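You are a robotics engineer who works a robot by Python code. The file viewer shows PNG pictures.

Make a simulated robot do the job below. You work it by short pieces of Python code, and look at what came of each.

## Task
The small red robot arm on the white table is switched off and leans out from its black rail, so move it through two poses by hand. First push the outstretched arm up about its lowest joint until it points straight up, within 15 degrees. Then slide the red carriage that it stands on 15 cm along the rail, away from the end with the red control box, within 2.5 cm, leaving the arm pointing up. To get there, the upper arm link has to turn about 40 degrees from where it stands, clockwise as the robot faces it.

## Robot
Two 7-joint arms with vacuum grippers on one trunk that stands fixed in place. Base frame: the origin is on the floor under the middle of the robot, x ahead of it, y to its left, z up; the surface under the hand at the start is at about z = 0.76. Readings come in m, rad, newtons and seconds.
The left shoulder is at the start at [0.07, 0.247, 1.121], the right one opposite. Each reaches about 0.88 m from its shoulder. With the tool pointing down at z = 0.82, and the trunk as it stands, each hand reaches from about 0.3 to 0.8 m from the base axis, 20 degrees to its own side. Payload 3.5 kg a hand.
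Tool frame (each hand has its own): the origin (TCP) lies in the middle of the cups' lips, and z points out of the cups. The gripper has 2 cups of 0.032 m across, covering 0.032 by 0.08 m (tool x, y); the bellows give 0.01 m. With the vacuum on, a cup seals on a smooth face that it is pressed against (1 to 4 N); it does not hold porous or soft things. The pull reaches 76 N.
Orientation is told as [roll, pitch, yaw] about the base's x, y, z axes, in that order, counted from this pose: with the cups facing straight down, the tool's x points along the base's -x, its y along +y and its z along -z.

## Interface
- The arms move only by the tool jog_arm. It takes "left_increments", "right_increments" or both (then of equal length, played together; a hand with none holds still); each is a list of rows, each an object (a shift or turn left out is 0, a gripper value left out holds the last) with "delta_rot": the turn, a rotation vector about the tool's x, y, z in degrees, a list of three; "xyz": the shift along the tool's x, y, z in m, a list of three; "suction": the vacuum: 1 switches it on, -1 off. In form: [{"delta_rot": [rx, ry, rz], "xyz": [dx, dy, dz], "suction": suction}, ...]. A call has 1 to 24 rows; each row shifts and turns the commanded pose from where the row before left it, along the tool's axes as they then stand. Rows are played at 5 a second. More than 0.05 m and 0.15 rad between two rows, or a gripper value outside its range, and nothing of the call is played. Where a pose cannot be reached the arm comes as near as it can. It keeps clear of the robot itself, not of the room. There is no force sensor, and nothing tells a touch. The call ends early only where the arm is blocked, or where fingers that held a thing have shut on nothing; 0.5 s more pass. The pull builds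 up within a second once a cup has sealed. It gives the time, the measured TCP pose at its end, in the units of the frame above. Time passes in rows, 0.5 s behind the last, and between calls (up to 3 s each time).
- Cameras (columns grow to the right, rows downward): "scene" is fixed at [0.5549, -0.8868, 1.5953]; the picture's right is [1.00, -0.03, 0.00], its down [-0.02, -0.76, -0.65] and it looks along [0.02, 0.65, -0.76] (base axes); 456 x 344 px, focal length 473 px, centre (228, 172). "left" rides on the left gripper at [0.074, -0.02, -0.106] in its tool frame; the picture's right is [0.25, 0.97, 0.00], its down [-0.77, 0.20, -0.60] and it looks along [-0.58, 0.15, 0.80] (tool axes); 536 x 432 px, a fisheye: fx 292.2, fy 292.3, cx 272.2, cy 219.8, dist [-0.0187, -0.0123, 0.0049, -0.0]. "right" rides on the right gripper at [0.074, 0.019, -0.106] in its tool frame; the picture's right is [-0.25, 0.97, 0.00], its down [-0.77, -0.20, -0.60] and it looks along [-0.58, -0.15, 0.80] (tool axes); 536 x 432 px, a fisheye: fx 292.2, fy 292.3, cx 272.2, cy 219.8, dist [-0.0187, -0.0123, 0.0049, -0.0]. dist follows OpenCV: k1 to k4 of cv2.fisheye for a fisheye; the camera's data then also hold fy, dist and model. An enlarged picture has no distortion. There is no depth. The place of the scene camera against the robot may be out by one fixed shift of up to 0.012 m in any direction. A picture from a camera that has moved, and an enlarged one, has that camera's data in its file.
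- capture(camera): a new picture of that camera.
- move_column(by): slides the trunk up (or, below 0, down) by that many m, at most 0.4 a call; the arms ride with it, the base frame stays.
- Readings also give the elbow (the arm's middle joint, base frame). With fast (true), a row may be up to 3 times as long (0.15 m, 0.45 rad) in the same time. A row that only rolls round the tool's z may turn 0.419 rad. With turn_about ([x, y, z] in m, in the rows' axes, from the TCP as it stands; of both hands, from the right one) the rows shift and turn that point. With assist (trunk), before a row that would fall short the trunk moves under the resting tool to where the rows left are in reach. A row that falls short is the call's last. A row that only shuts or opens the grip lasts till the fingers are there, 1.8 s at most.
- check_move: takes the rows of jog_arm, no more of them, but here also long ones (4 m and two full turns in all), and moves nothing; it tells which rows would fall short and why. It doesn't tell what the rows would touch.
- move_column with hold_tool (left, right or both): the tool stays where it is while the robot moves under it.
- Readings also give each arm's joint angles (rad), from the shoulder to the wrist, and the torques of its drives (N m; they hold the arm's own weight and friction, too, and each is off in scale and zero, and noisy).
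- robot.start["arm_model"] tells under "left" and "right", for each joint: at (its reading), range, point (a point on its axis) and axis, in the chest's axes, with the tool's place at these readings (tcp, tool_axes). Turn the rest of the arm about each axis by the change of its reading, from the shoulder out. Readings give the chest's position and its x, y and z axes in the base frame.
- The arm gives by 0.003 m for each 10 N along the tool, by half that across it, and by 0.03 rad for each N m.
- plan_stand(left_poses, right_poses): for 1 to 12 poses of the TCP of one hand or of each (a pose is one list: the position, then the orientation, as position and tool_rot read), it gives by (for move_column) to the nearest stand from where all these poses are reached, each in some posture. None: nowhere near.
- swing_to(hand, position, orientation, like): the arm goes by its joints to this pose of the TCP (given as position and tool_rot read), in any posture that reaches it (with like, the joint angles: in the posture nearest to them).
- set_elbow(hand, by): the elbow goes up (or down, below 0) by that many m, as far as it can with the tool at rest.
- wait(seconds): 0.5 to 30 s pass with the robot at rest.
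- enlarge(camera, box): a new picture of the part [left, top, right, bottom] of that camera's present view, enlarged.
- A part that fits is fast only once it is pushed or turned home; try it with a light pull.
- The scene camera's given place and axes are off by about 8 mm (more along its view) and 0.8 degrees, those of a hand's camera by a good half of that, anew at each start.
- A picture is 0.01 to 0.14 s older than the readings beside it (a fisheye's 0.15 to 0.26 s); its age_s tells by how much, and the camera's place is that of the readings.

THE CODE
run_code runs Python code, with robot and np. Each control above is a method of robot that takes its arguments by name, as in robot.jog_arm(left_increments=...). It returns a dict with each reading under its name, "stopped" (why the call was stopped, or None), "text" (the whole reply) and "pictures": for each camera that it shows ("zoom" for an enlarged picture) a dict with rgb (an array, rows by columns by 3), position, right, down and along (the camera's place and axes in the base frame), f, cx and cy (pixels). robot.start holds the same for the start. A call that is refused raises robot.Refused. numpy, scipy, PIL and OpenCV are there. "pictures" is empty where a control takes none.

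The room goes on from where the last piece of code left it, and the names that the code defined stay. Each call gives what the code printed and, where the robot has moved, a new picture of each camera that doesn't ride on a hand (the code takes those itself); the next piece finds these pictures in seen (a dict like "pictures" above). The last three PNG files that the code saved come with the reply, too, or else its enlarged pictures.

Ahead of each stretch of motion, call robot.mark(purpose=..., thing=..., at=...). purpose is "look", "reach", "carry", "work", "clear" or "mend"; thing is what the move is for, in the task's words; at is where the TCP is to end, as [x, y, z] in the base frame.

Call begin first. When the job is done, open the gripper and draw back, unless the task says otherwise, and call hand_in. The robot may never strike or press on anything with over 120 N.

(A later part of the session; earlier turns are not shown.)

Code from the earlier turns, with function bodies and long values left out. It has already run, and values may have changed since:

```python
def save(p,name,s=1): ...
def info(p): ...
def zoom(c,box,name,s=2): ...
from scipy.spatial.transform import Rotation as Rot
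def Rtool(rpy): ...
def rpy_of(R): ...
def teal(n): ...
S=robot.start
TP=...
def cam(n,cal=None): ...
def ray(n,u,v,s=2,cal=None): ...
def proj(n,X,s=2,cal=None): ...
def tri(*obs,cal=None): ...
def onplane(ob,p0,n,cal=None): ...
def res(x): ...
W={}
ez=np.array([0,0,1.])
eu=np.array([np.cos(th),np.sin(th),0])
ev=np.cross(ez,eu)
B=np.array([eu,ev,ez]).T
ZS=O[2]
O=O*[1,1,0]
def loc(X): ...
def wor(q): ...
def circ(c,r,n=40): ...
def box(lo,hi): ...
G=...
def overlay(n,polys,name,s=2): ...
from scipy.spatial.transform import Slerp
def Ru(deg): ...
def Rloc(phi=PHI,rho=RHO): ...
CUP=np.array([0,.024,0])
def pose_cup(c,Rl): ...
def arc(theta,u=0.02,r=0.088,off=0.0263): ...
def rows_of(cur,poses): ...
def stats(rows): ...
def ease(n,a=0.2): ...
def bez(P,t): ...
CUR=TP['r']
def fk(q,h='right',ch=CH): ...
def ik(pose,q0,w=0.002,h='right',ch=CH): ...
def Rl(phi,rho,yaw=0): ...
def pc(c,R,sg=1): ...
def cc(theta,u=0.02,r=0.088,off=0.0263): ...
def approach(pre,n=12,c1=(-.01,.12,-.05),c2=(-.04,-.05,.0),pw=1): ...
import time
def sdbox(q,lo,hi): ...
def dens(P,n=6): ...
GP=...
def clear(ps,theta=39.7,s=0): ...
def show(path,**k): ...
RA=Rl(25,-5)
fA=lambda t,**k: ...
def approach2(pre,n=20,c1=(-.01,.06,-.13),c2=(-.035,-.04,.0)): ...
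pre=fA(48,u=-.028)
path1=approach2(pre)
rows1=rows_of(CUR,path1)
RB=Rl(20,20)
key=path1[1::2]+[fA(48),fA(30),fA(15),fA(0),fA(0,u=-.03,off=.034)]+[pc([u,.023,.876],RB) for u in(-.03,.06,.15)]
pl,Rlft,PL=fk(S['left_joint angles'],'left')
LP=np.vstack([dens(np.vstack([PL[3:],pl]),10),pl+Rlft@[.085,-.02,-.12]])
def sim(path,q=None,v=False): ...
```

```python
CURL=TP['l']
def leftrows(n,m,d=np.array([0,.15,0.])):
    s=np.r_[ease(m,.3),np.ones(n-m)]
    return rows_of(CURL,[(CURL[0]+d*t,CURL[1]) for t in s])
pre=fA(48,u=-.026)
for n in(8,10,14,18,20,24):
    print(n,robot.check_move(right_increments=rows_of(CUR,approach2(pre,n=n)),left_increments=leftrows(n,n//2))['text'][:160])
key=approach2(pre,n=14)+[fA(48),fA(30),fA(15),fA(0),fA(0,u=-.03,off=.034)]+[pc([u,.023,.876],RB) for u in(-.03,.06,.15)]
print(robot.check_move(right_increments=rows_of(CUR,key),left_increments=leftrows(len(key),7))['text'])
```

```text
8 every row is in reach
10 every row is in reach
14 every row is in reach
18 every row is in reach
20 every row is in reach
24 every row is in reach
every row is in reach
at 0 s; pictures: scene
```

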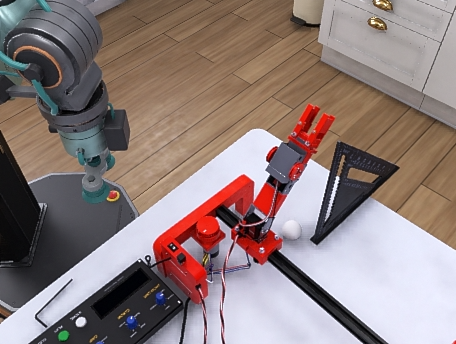

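```python
def report(r,goal):
    p=np.array(r['right_position']); R=Rtool(r['right_tool_rot'])
    print(r['stopped'],'t',r['t'],'err mm',((p-goal[0])@B*1000).round(1),'deg',np.degrees(Rot.from_matrix(R.T@goal[1]).magnitude()).round(2))
    print(r['right_joint angles'],r['right_joint torques'],r['right_elbow'],r['chest position'])
    return p,R
path1=approach2(pre,n=20)
robot.mark(purpose='reach',thing='upper arm link of the small red robot arm',at=[float(a) for a in pre[0]])
r=robot.jog_arm(right_increments=rows_of(CUR,path1),left_increments=leftrows(20,10))
MEAS=report(r,pre); CUR=pre
print(r['text'])
for c in['left','right']:
    p=robot.capture(camera=c)['pictures'][c]; save(p,c+'1.png',2)
```

```text
None t 5.1 err mm [-0.2  0.7  0. ] deg 0.31
[2.108, -0.182, 0.18, 1.738, 1.028, 0.272, -0.478] [22.05, 2.33, -0.6, -3.64, 1.51, 0.41, 0.01] [0.3858, -0.176, 1.2719] [0.0, 0.001, 1.1194]
t: 5.1
left_position: [0.3832, 0.0819, 1.1851]
left_tool_rot: [0.001, -0.001, 0.0]
left_joint angles: [2.766, 0.283, 1.131, 1.906, 1.11, -1.054, 0.045]
left_joint torques: [9.38, 3.25, 5.38, -6.22, -0.02, -0.11, 0.04]
left_elbow: [0.2094, 0.3197, 1.4427]
right_position: [0.6436, -0.3206, 0.9236]
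right_tool_rot: [-1.134, -0.075, 0.704]
right_joint angles: [2.108, -0.182, 0.18, 1.738, 1.028, 0.272, -0.478]
right_joint torques: [22.05, 2.33, -0.6, -3.64, 1.51, 0.41, 0.01]
right_elbow: [0.3858, -0.176, 1.2719]
left joints allow a turn about the tool's z of: [3.142, -2.967]
right joints allow a turn about the tool's z of: [3.665, -1.222]
trunk travel left (down, up): [-0.616, 0.224]
chest position: [0.0, 0.001, 1.1194]
chest axes: [[1.0, 0.0, -0.0003], [0.0, 1.0, 0.0002], [0.0003, -0.0002, 1.0]]
at 5 s; pictures: scene, left1.png, right1.png
```

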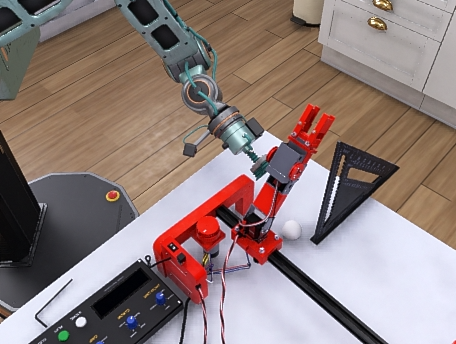

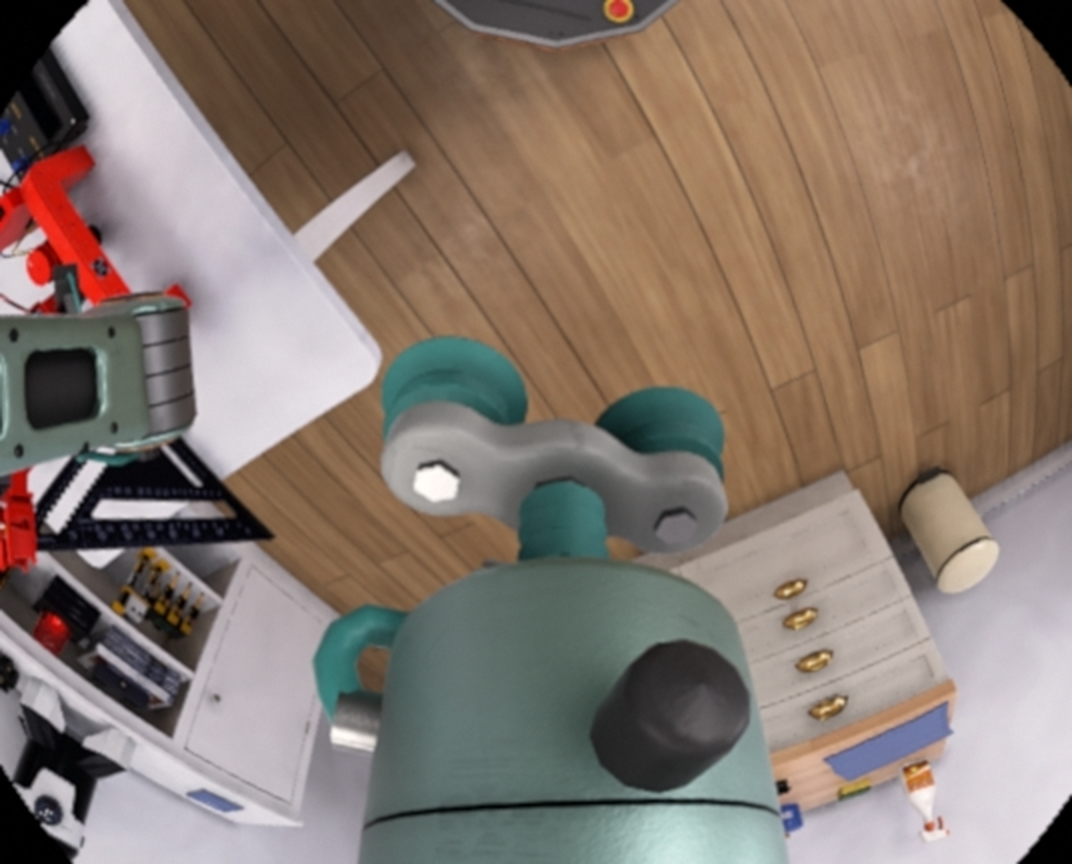

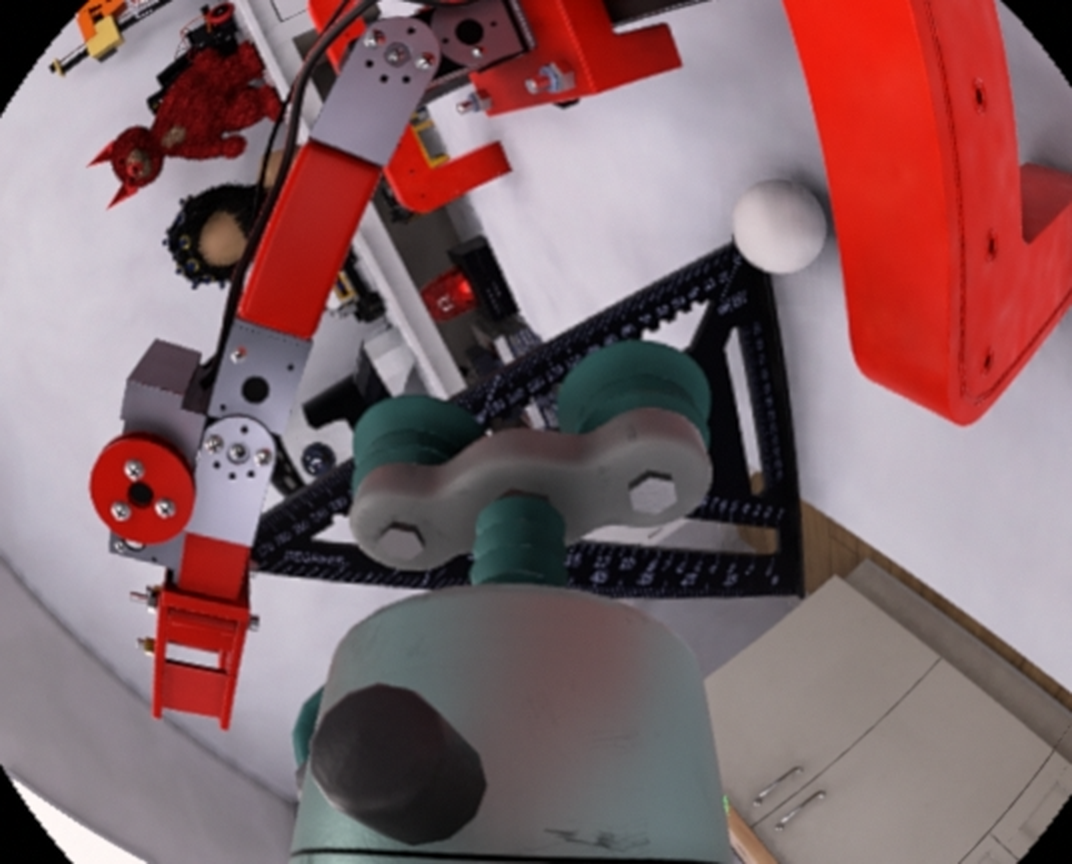

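```python
def model(theta,s=0):
    L=lambda P: wor(P@Ru(theta).T+[s,0,ZS])
    cy=lambda r0,rad: np.stack([np.zeros(30),rad*np.cos(np.linspace(0,6.29,30)),r0+rad*np.sin(np.linspace(0,6.29,30))],1)
    return [L(box([.002,-.0098,.030],[.042,.0098,.074])),L(cy(0,.003)),L(cy(.108,.003)),wor(box([-.0148+s,-.0236,.843],[.064+s,.028,.8705]))]
zoom('right',[70,0,360,270],'r6'); overlay('r6',model(39.7),'r6.png')
zoom('scene',[170,90,330,230],'s9'); overlay('s9',[MEAS[0]+g@MEAS[1].T for g in G+[box([.05,-.005,-.15],[.105,.045,-.095])]],'s9.png')
```

```text
r6 (536, 536, 3) 337.4 400.5 449.8
s9 (344, 456, 3) 1161.2 173.9 201.5
at 5 s; pictures: r6.png, s9.png
```

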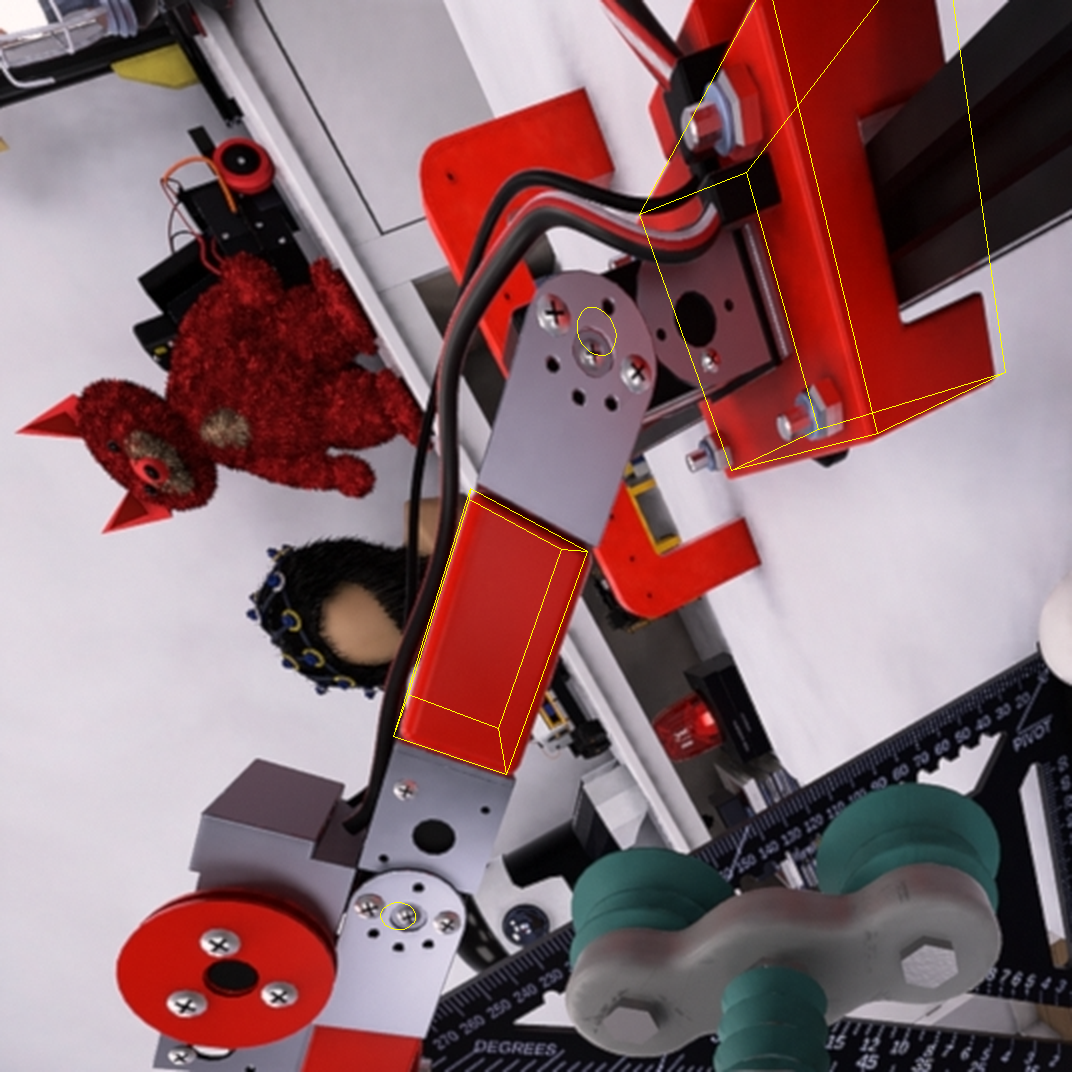

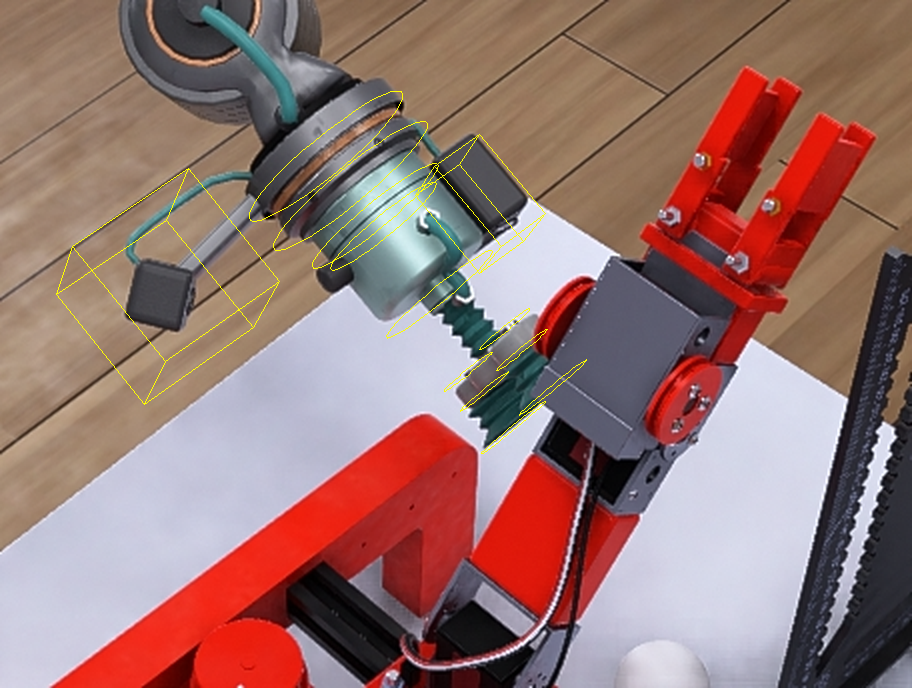

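```python
def go(path,purpose,thing):
    global CUR,MEAS
    rows=rows_of(CUR,path)
    ck=robot.check_move(right_increments=rows)['text']
    assert ck.startswith('every'),ck
    robot.mark(purpose=purpose,thing=thing,at=[float(a) for a in path[-1][0]])
    r=robot.jog_arm(right_increments=rows)
    MEAS=report(r,path[-1]); CUR=path[-1]
    assert r['stopped'] is None, r['text']
    return r
go([fA(48-2*t*t,u=-.026+.044*t) for t in ease(6,.3)],'reach','upper arm link of the small red robot arm')
go([fA(46-22*t) for t in ease(10,.25)],'work','upper arm link of the small red robot arm')
zoom('right',[130,0,460,300],'r7'); overlay('r7',model(24),'r7.png')
zoom('scene',[170,70,350,280],'s10'); overlay('s10',model(24),'s10.png')
```

```text
None t 6.5 err mm [ 1.   1.1 -0.2] deg 0.19
[2.086, -0.122, 0.115, 1.642, 0.944, 0.284, -0.586] [23.26, 1.75, -0.51, -4.07, 1.34, 0.4, -0.01] [0.3944, -0.1995, 1.2677] [-0.0001, 0.0012, 1.1194]
None t 8.8 err mm [ 0.7  1.3 -1.4] deg 0.21
[2.173, -0.094, 0.105, 1.74, 0.929, 0.304, -0.595] [24.64, 2.55, -2.24, -4.67, 2.29, 0.29, 0.04] [0.3808, -0.2126, 1.2992] [0.0003, 0.0015, 1.1194]
r7 (536, 536, 3) 305.1 215.4 404.0
s10 (344, 456, 3) 774.1 175.6 167.1
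at 9 s; pictures: scene, r7.png, s10.png
```

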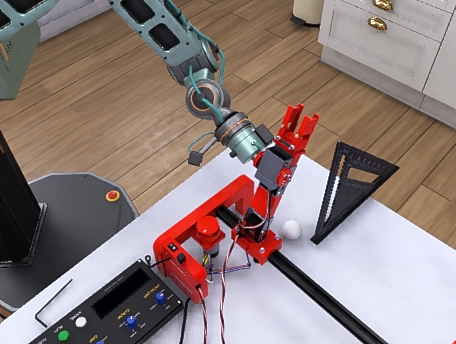

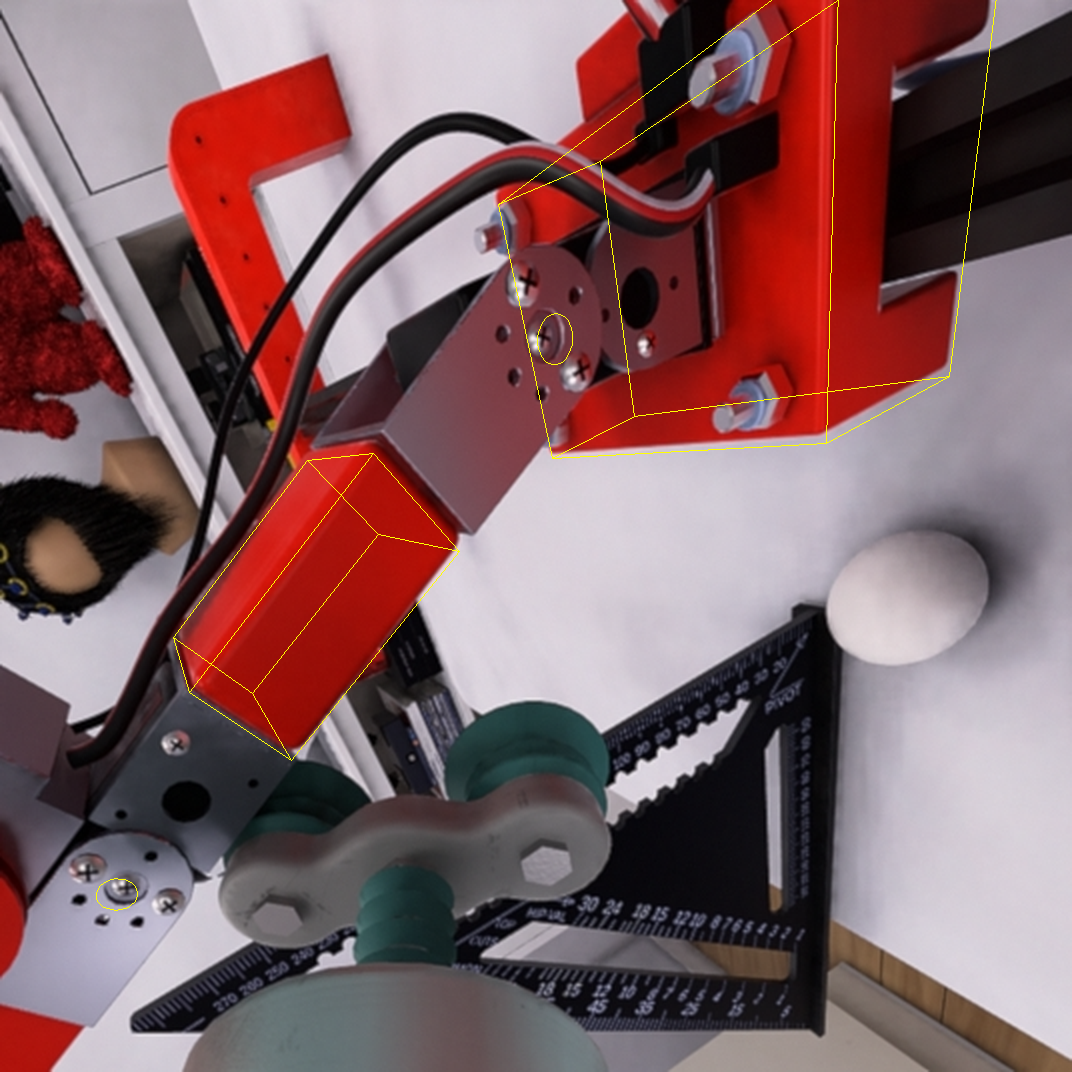

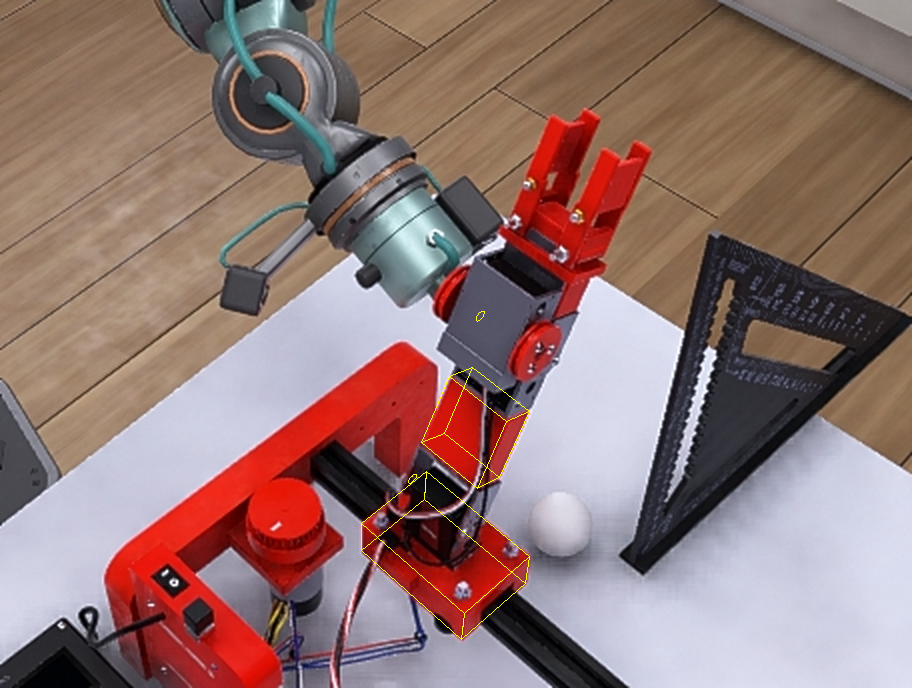

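```python
go([fA(24-24.5*t) for t in ease(10,.25)],'work','upper arm link of the small red robot arm')
zoom('right',[110,0,460,340],'r8'); overlay('r8',model(0),'r8.png')
zoom('scene',[150,70,350,280],'s11'); overlay('s11',model(0),'s11.png')
```

```text
None t 11.1 err mm [-0.7  1.8 -1. ] deg 0.25
[2.255, -0.056, 0.082, 1.861, 0.908, 0.358, -0.588] [21.82, 1.61, -2.42, -3.69, 1.9, 0.19, 0.02] [0.3667, -0.2224, 1.3199] [0.001, 0.0008, 1.121]
r8 (536, 536, 3) 283.0 238.6 367.0
s11 (344, 456, 3) 774.1 192.0 167.1
at 11 s; pictures: scene, r8.png, s11.png
```

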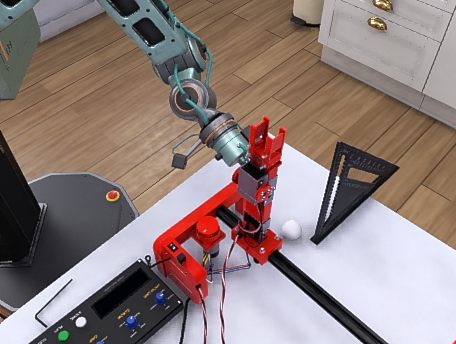

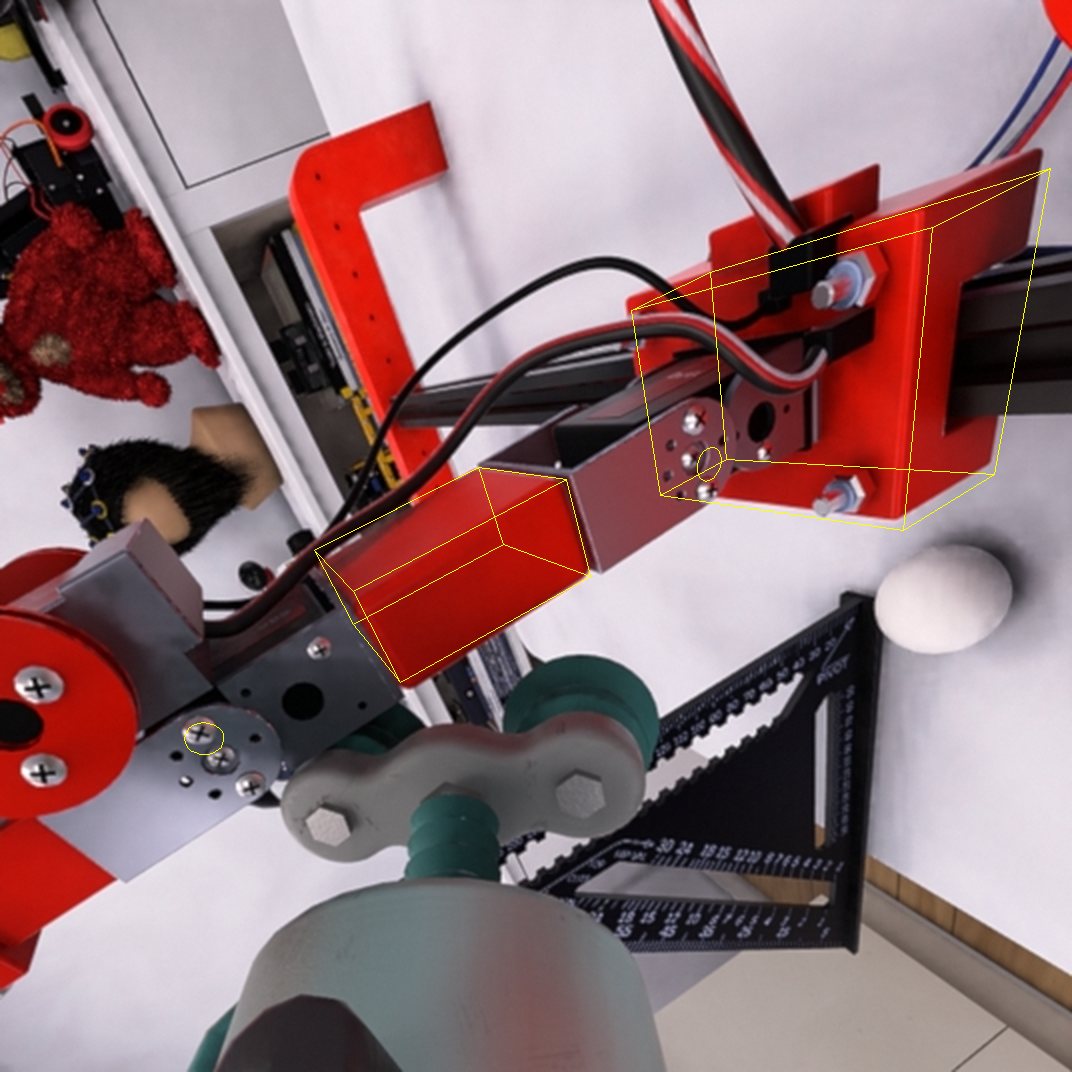

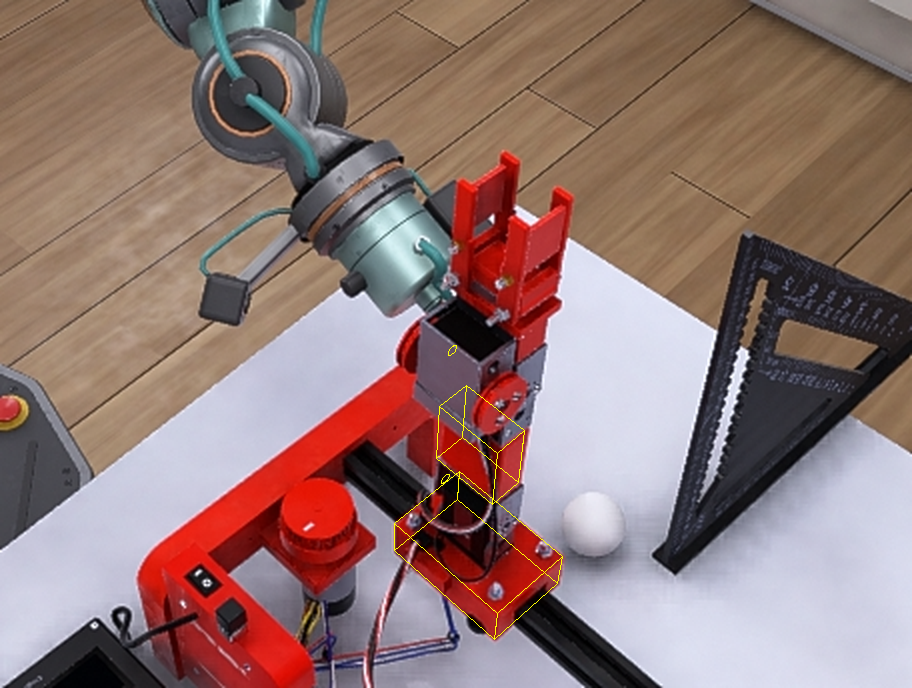

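```python
a=loc(onplane(('r8',695,461),O,eu)); b=loc(onplane(('r8',221,758),O,eu)); print(a,b,'link deg',np.degrees(np.arctan2((b-a)[1],(b-a)[2])))
RB=Rl(20,20)
c0=loc(CUR[0])+RA@CUP; c1=np.array([-.026,.0225,.8765])
sl=Slerp([0,1],Rot.from_matrix([RA,RB]))
path=[pc(bez([c0,c0+[-.014,.009,-.006],c1+[-.010,.003,.028],c1],t),sl(min(t,1)).as_matrix()) for t in ease(10,.3)]
cs=[clear(p,theta=1.5) for p in path]
print([round(1000*c['link'],1) for c in cs]); show(path,theta=1.5)
assert min(c['carr'] for c in cs)>.006 and min(c['link'] for c in cs[2:])>.002
go(path,'reach','red carriage')
zoom('right',[150,40,460,320],'r9'); overlay('r9',model(1.5)+[wor(box([-.076,-.0075,.839],[.38,.012,.859]))],'r9.png')
zoom('scene',[170,140,320,280],'s12'); overlay('s12',model(1.5),'s12.png')
```

```text
[-0.     -0.002   0.9092] [-0.      0.0045  1.0138] link deg 3.580352173399457
[np.float64(-1.9), np.float64(1.0), np.float64(4.6), np.float64(7.5), np.float64(9.6), np.float64(12.5), np.float64(14.5), np.float64(15.1), np.float64(15.2), np.float64(15.1)]
{'frame': np.float64(21.5), 'knob': np.float64(32.5), 'box': np.float64(47.1), 'rail': np.float64(5.2), 'square': np.float64(93.2), 'carr': np.float64(12.3), 'link': np.float64(-1.9), 'head': np.float64(15.7)}
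None t 13.6 err mm [ 0.7 -1.3 -2. ] deg 0.32
[2.011, -0.164, 0.075, 1.827, 1.082, 0.447, -0.738] [22.29, 1.76, -0.44, -2.86, 1.63, 0.3, -0.1] [0.4048, -0.1873, 1.2413] [-0.0006, 0.0003, 1.1199]
r9 (536, 536, 3) 368.3 194.4 352.4
s12 (344, 456, 3) 1161.2 186.2 78.6
at 14 s; pictures: scene, r9.png, s12.png
```

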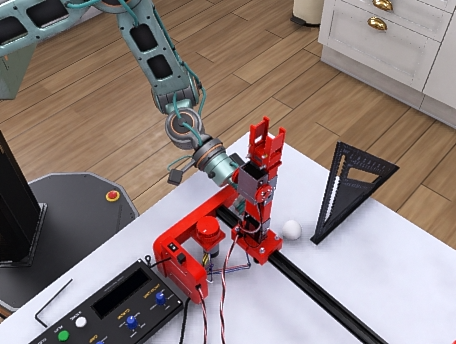

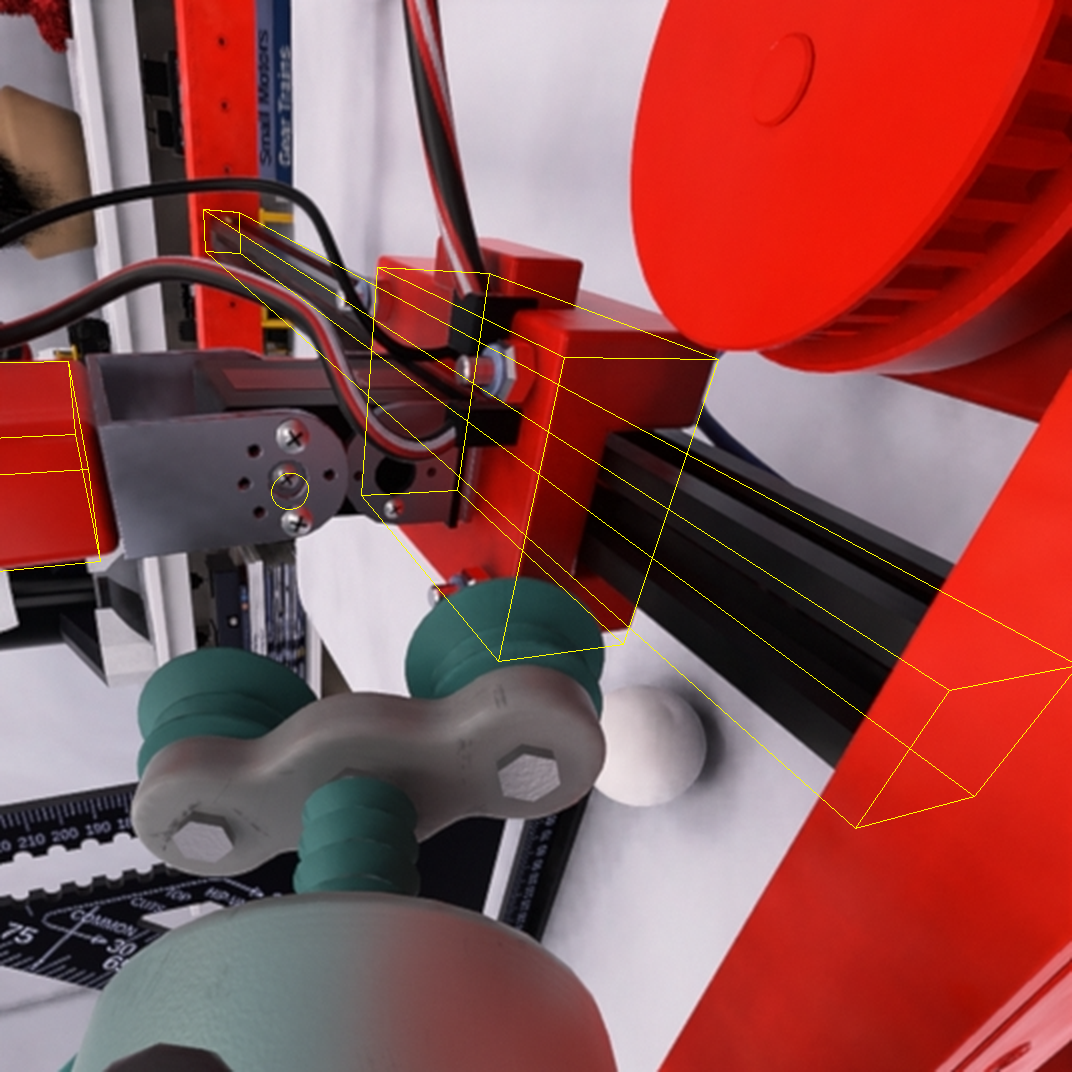

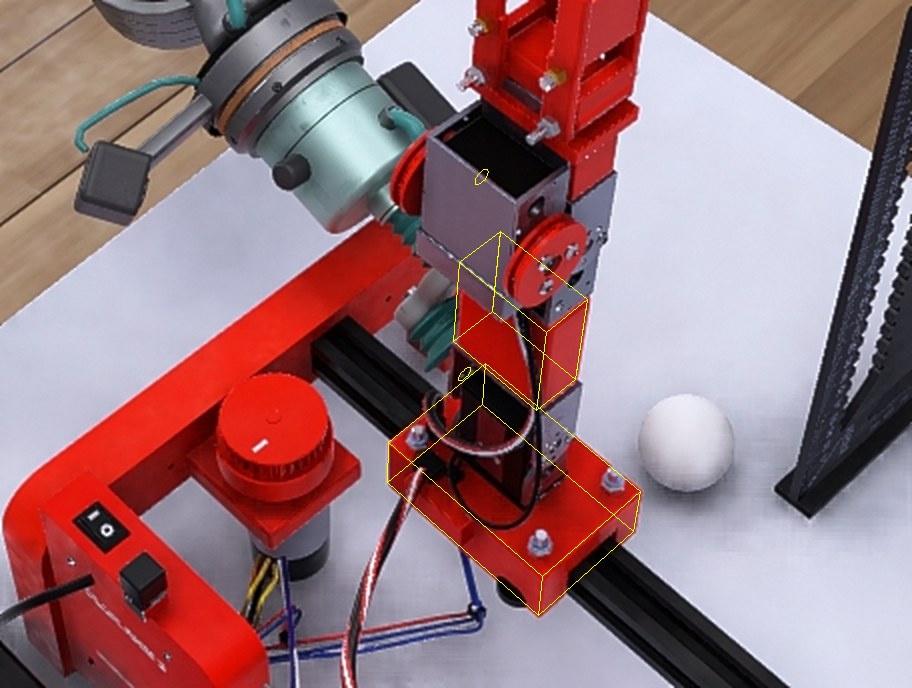

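```python
u0,u1=-.026,.057
path=[pc([u0+(u1-u0)*t,.0215,.876],RB) for t in ease(14,.4)]
go(path,'work','red carriage')
zoom('right',[150,40,460,320],'r10'); overlay('r10',model(3,.07),'r10.png')
zoom('scene',[180,120,380,310],'s13'); overlay('s13',model(3,.07),'s13.png')
```

```text
None t 16.7 err mm [-2.1  0.9 -0.4] deg 0.17
[1.976, -0.051, -0.037, 1.613, 0.881, 0.449, -0.984] [23.68, 0.83, -2.61, -4.69, 1.69, 0.39, -0.02] [0.4141, -0.2294, 1.2316] [-0.0008, 0.0006, 1.1199]
r10 (536, 536, 3) 368.3 194.4 352.4
s13 (344, 456, 3) 855.6 133.9 94.1
at 17 s; pictures: scene, r10.png, s13.png
```

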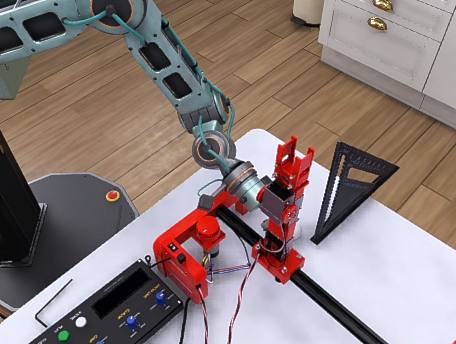

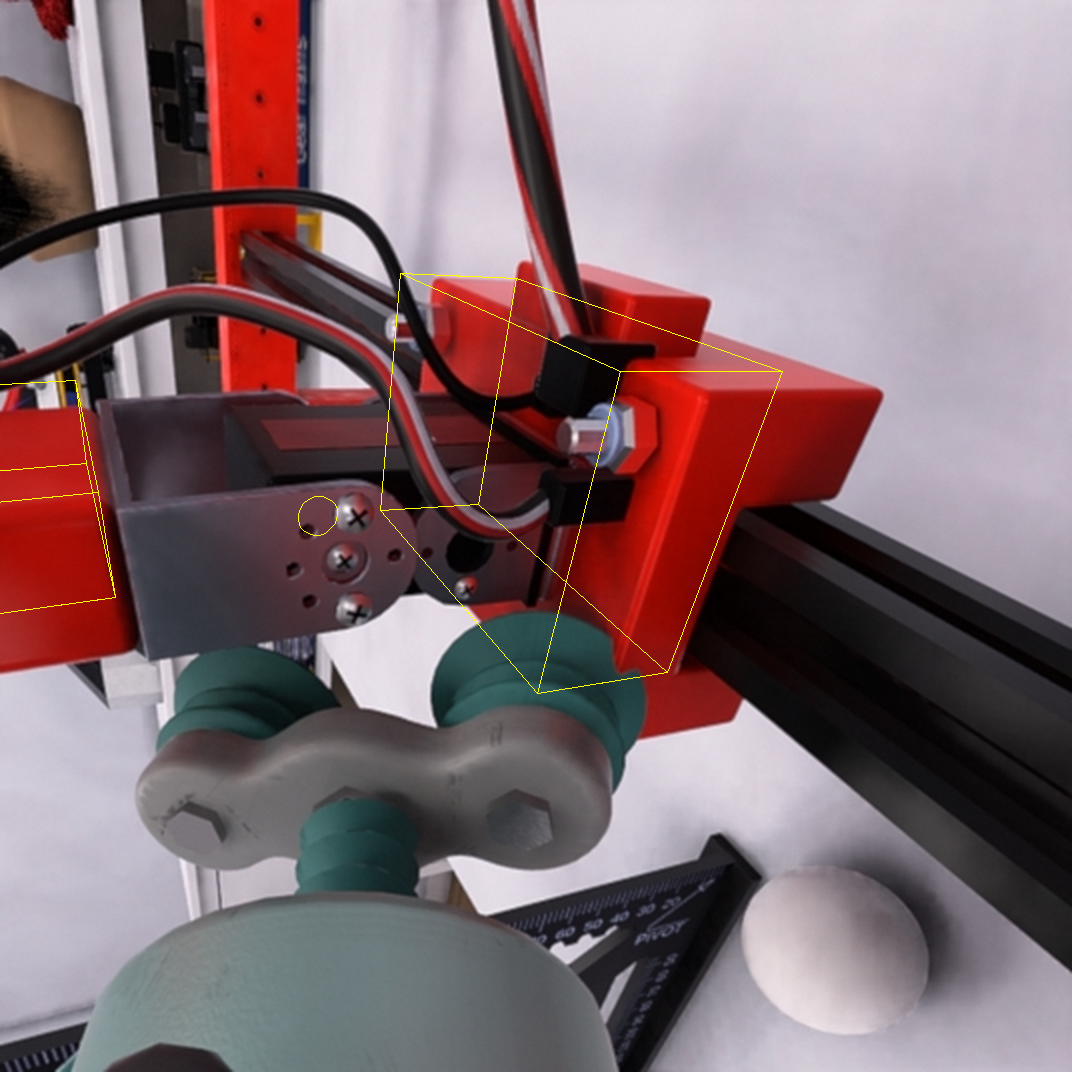

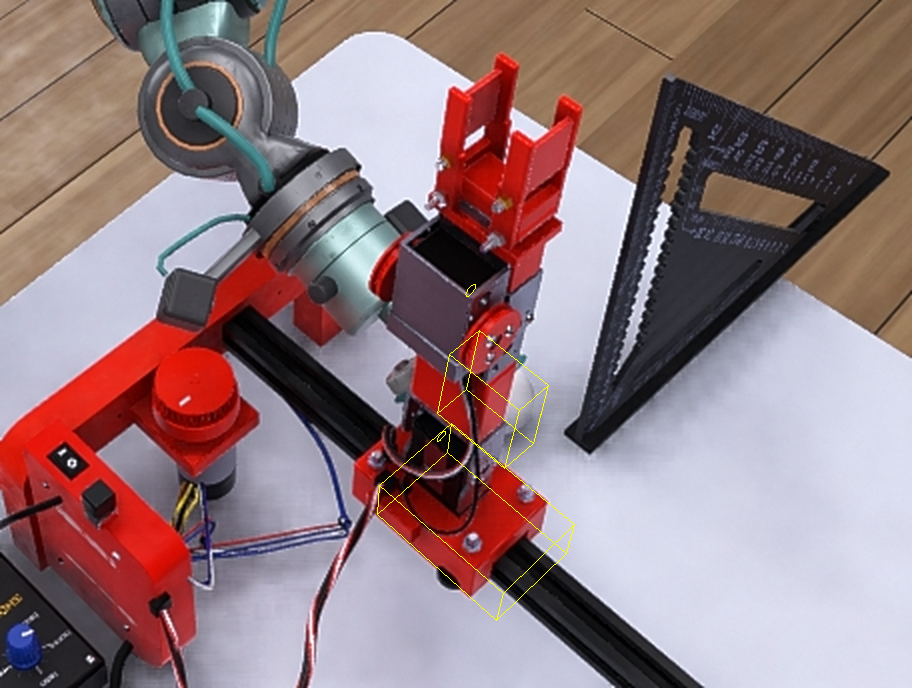

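```python
for k,ob,zz in [('boltC',('s13',473,537),.8818),('boltD',('s13',527,488),.8818),('boltA',('s13',377,454),.8818),('knobmark',('s13',186,399),.8769),('swO',('s13',71,463),.8851),('ball',('s12',686,442),.7832),('sqtop',('s13',670,77),1.0592)]:
    print(k,(loc(onplane(ob,[0,0,zz],ez))-loc(W[k])))
print('cup',loc(MEAS[0]+MEAS[1]@CUP))
x,e=tri(('s13',377,454),('r10',568,437)); print(loc(x),np.linalg.norm(e,axis=1))
print(loc(onplane(('r10',708,392),[0,0,.8705],ez)),loc(onplane(('r10',882,392),[0,0,.843],ez)),loc(onplane(('r10',735,720),[0,0,.843],ez)))
zoom('right',[260,140,410,270],'r11')
zoom('left',[0,90,130,290],'l7')
for u in(.08,.12,.155,.165): show([pc([u,.0215,.876],RB)],theta=3,s=u-.005)
```

```text
boltC [ 0.0532 -0.0003  0.    ]
boltD [ 0.0534 -0.0008  0.    ]
boltA [ 0.0531  0.0001 -0.    ]
knobmark [-0.0002  0.0012  0.    ]
swO [-0.0002 -0.0006  0.    ]
ball [ 0.0011  0.0002 -0.    ]
sqtop [-0.      0.0003 -0.    ]
cup [0.0548 0.0224 0.8756]
[ 0.0466 -0.018   0.8824] [0.0004 0.0004]
[ 0.0392 -0.0253  0.8705] [ 0.0393 -0.0251  0.843 ] [0.0383 0.0261 0.843 ]
r11 (536, 536, 3) 937.8 39.8 322.7
l7 (536, 536, 3) 465.0 769.9 360.0
{'frame': np.float64(45.3), 'knob': np.float64(33.1), 'box': np.float64(31.7), 'rail': np.float64(4.2), 'square': np.float64(51.9), 'carr': np.float64(-9.1), 'link': np.float64(5.7), 'head': np.float64(66.7)}
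{'frame': np.float64(45.0), 'knob': np.float64(46.4), 'box': np.float64(32.4), 'rail': np.float64(4.2), 'square': np.float64(43.5), 'carr': np.float64(-9.1), 'link': np.float64(5.7), 'head': np.float64(66.7)}
{'frame': np.float64(60.8), 'knob': np.float64(49.3), 'box': np.float64(40.8), 'rail': np.float64(4.2), 'square': np.float64(43.5), 'carr': np.float64(-9.1), 'link': np.float64(5.7), 'head': np.float64(66.7)}
{'frame': np.float64(68.0), 'knob': np.float64(49.5), 'box': np.float64(43.5), 'rail': np.float64(4.2), 'square': np.float64(43.5), 'carr': np.float64(-9.1), 'link': np.float64(5.7), 'head': np.float64(66.7)}
at 17 s; pictures: r11.png, l7.png
```

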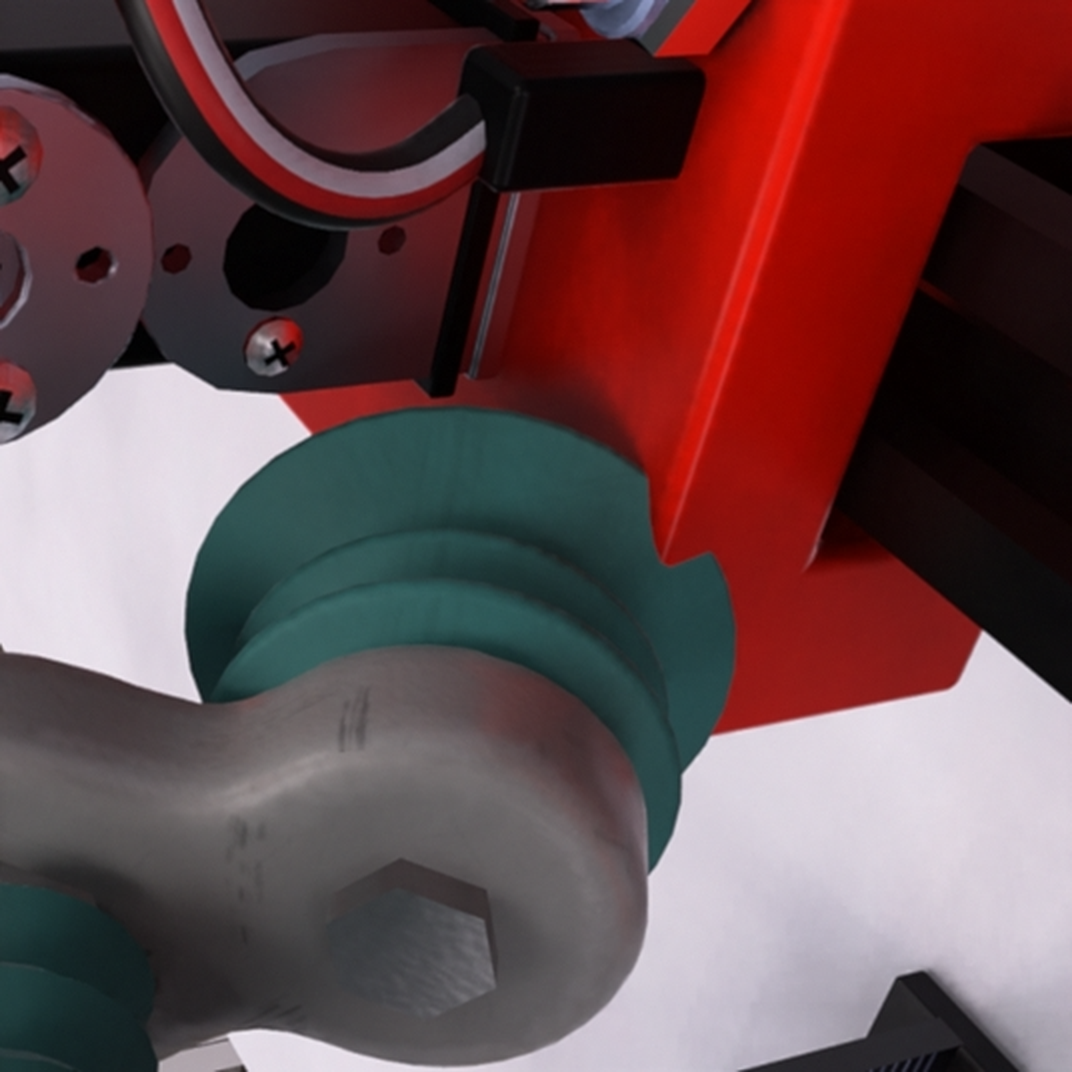

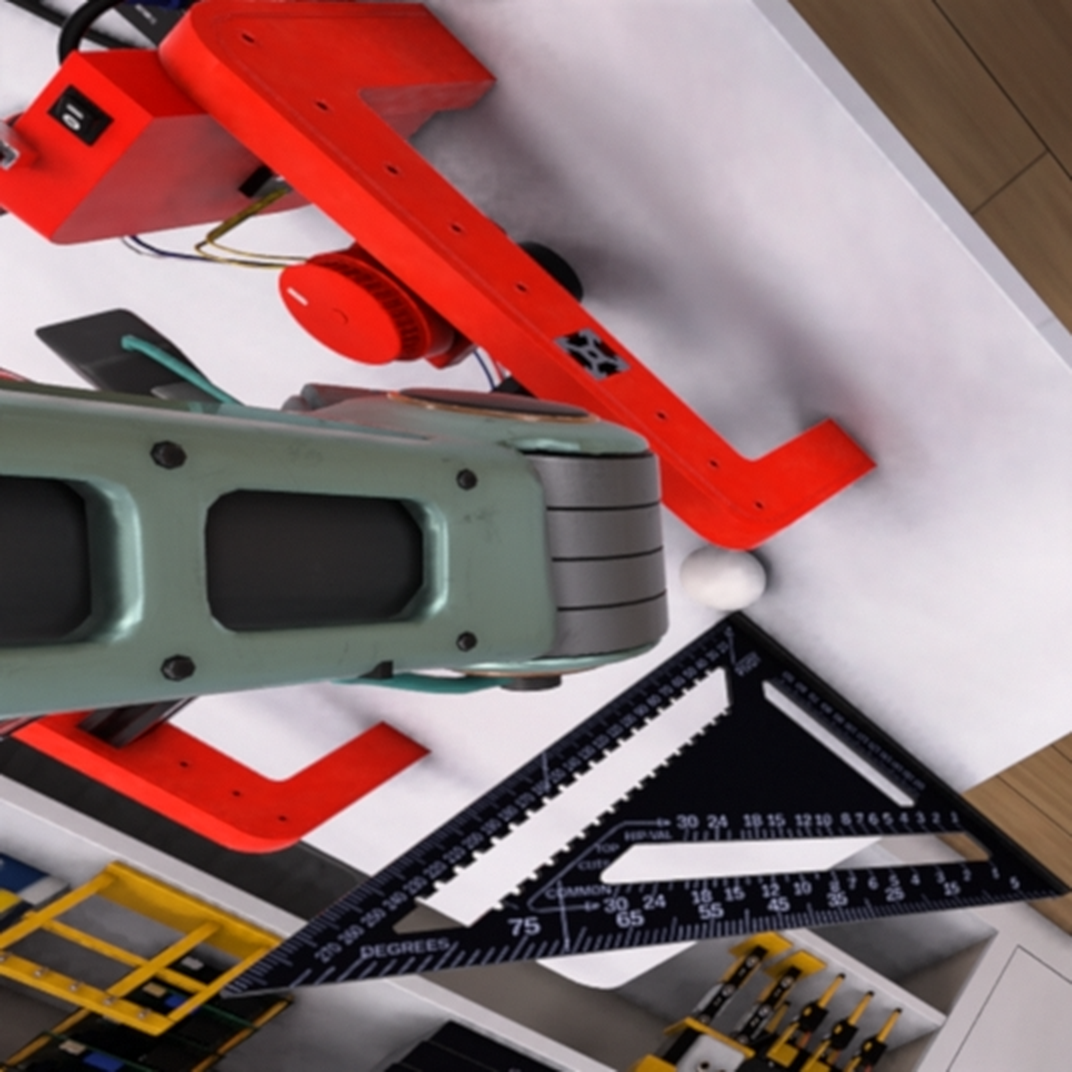

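```python
u0,u1=.057,.154
path=[pc([u0+(u1-u0)*t,.0215,.876],RB) for t in ease(14,.3)]
go(path,'work','red carriage')
zoom('right',[150,40,460,320],'r12'); overlay('r12',model(3,.15),'r12.png')
zoom('scene',[240,150,420,344],'s14'); overlay('s14',model(3,.15),'s14.png')
zoom('scene',[280,260,380,335],'s15')
```

```text
None t 20.0 err mm [-1.3  0.6  0.3] deg 0.17
[1.88, 0.072, -0.134, 1.276, 0.67, 0.353, -1.239] [26.01, 0.05, -2.53, -6.2, 1.29, 0.52, -0.03] [0.4206, -0.2765, 1.197] [0.0004, 0.0013, 1.1199]
r12 (536, 536, 3) 368.3 194.4 352.4
s14 (344, 456, 3) 838.0 51.7 39.0
s15 (344, 456, 3) 2154.9 -237.1 -400.3
at 20 s; pictures: scene, r12.png, s14.png, s15.png
```

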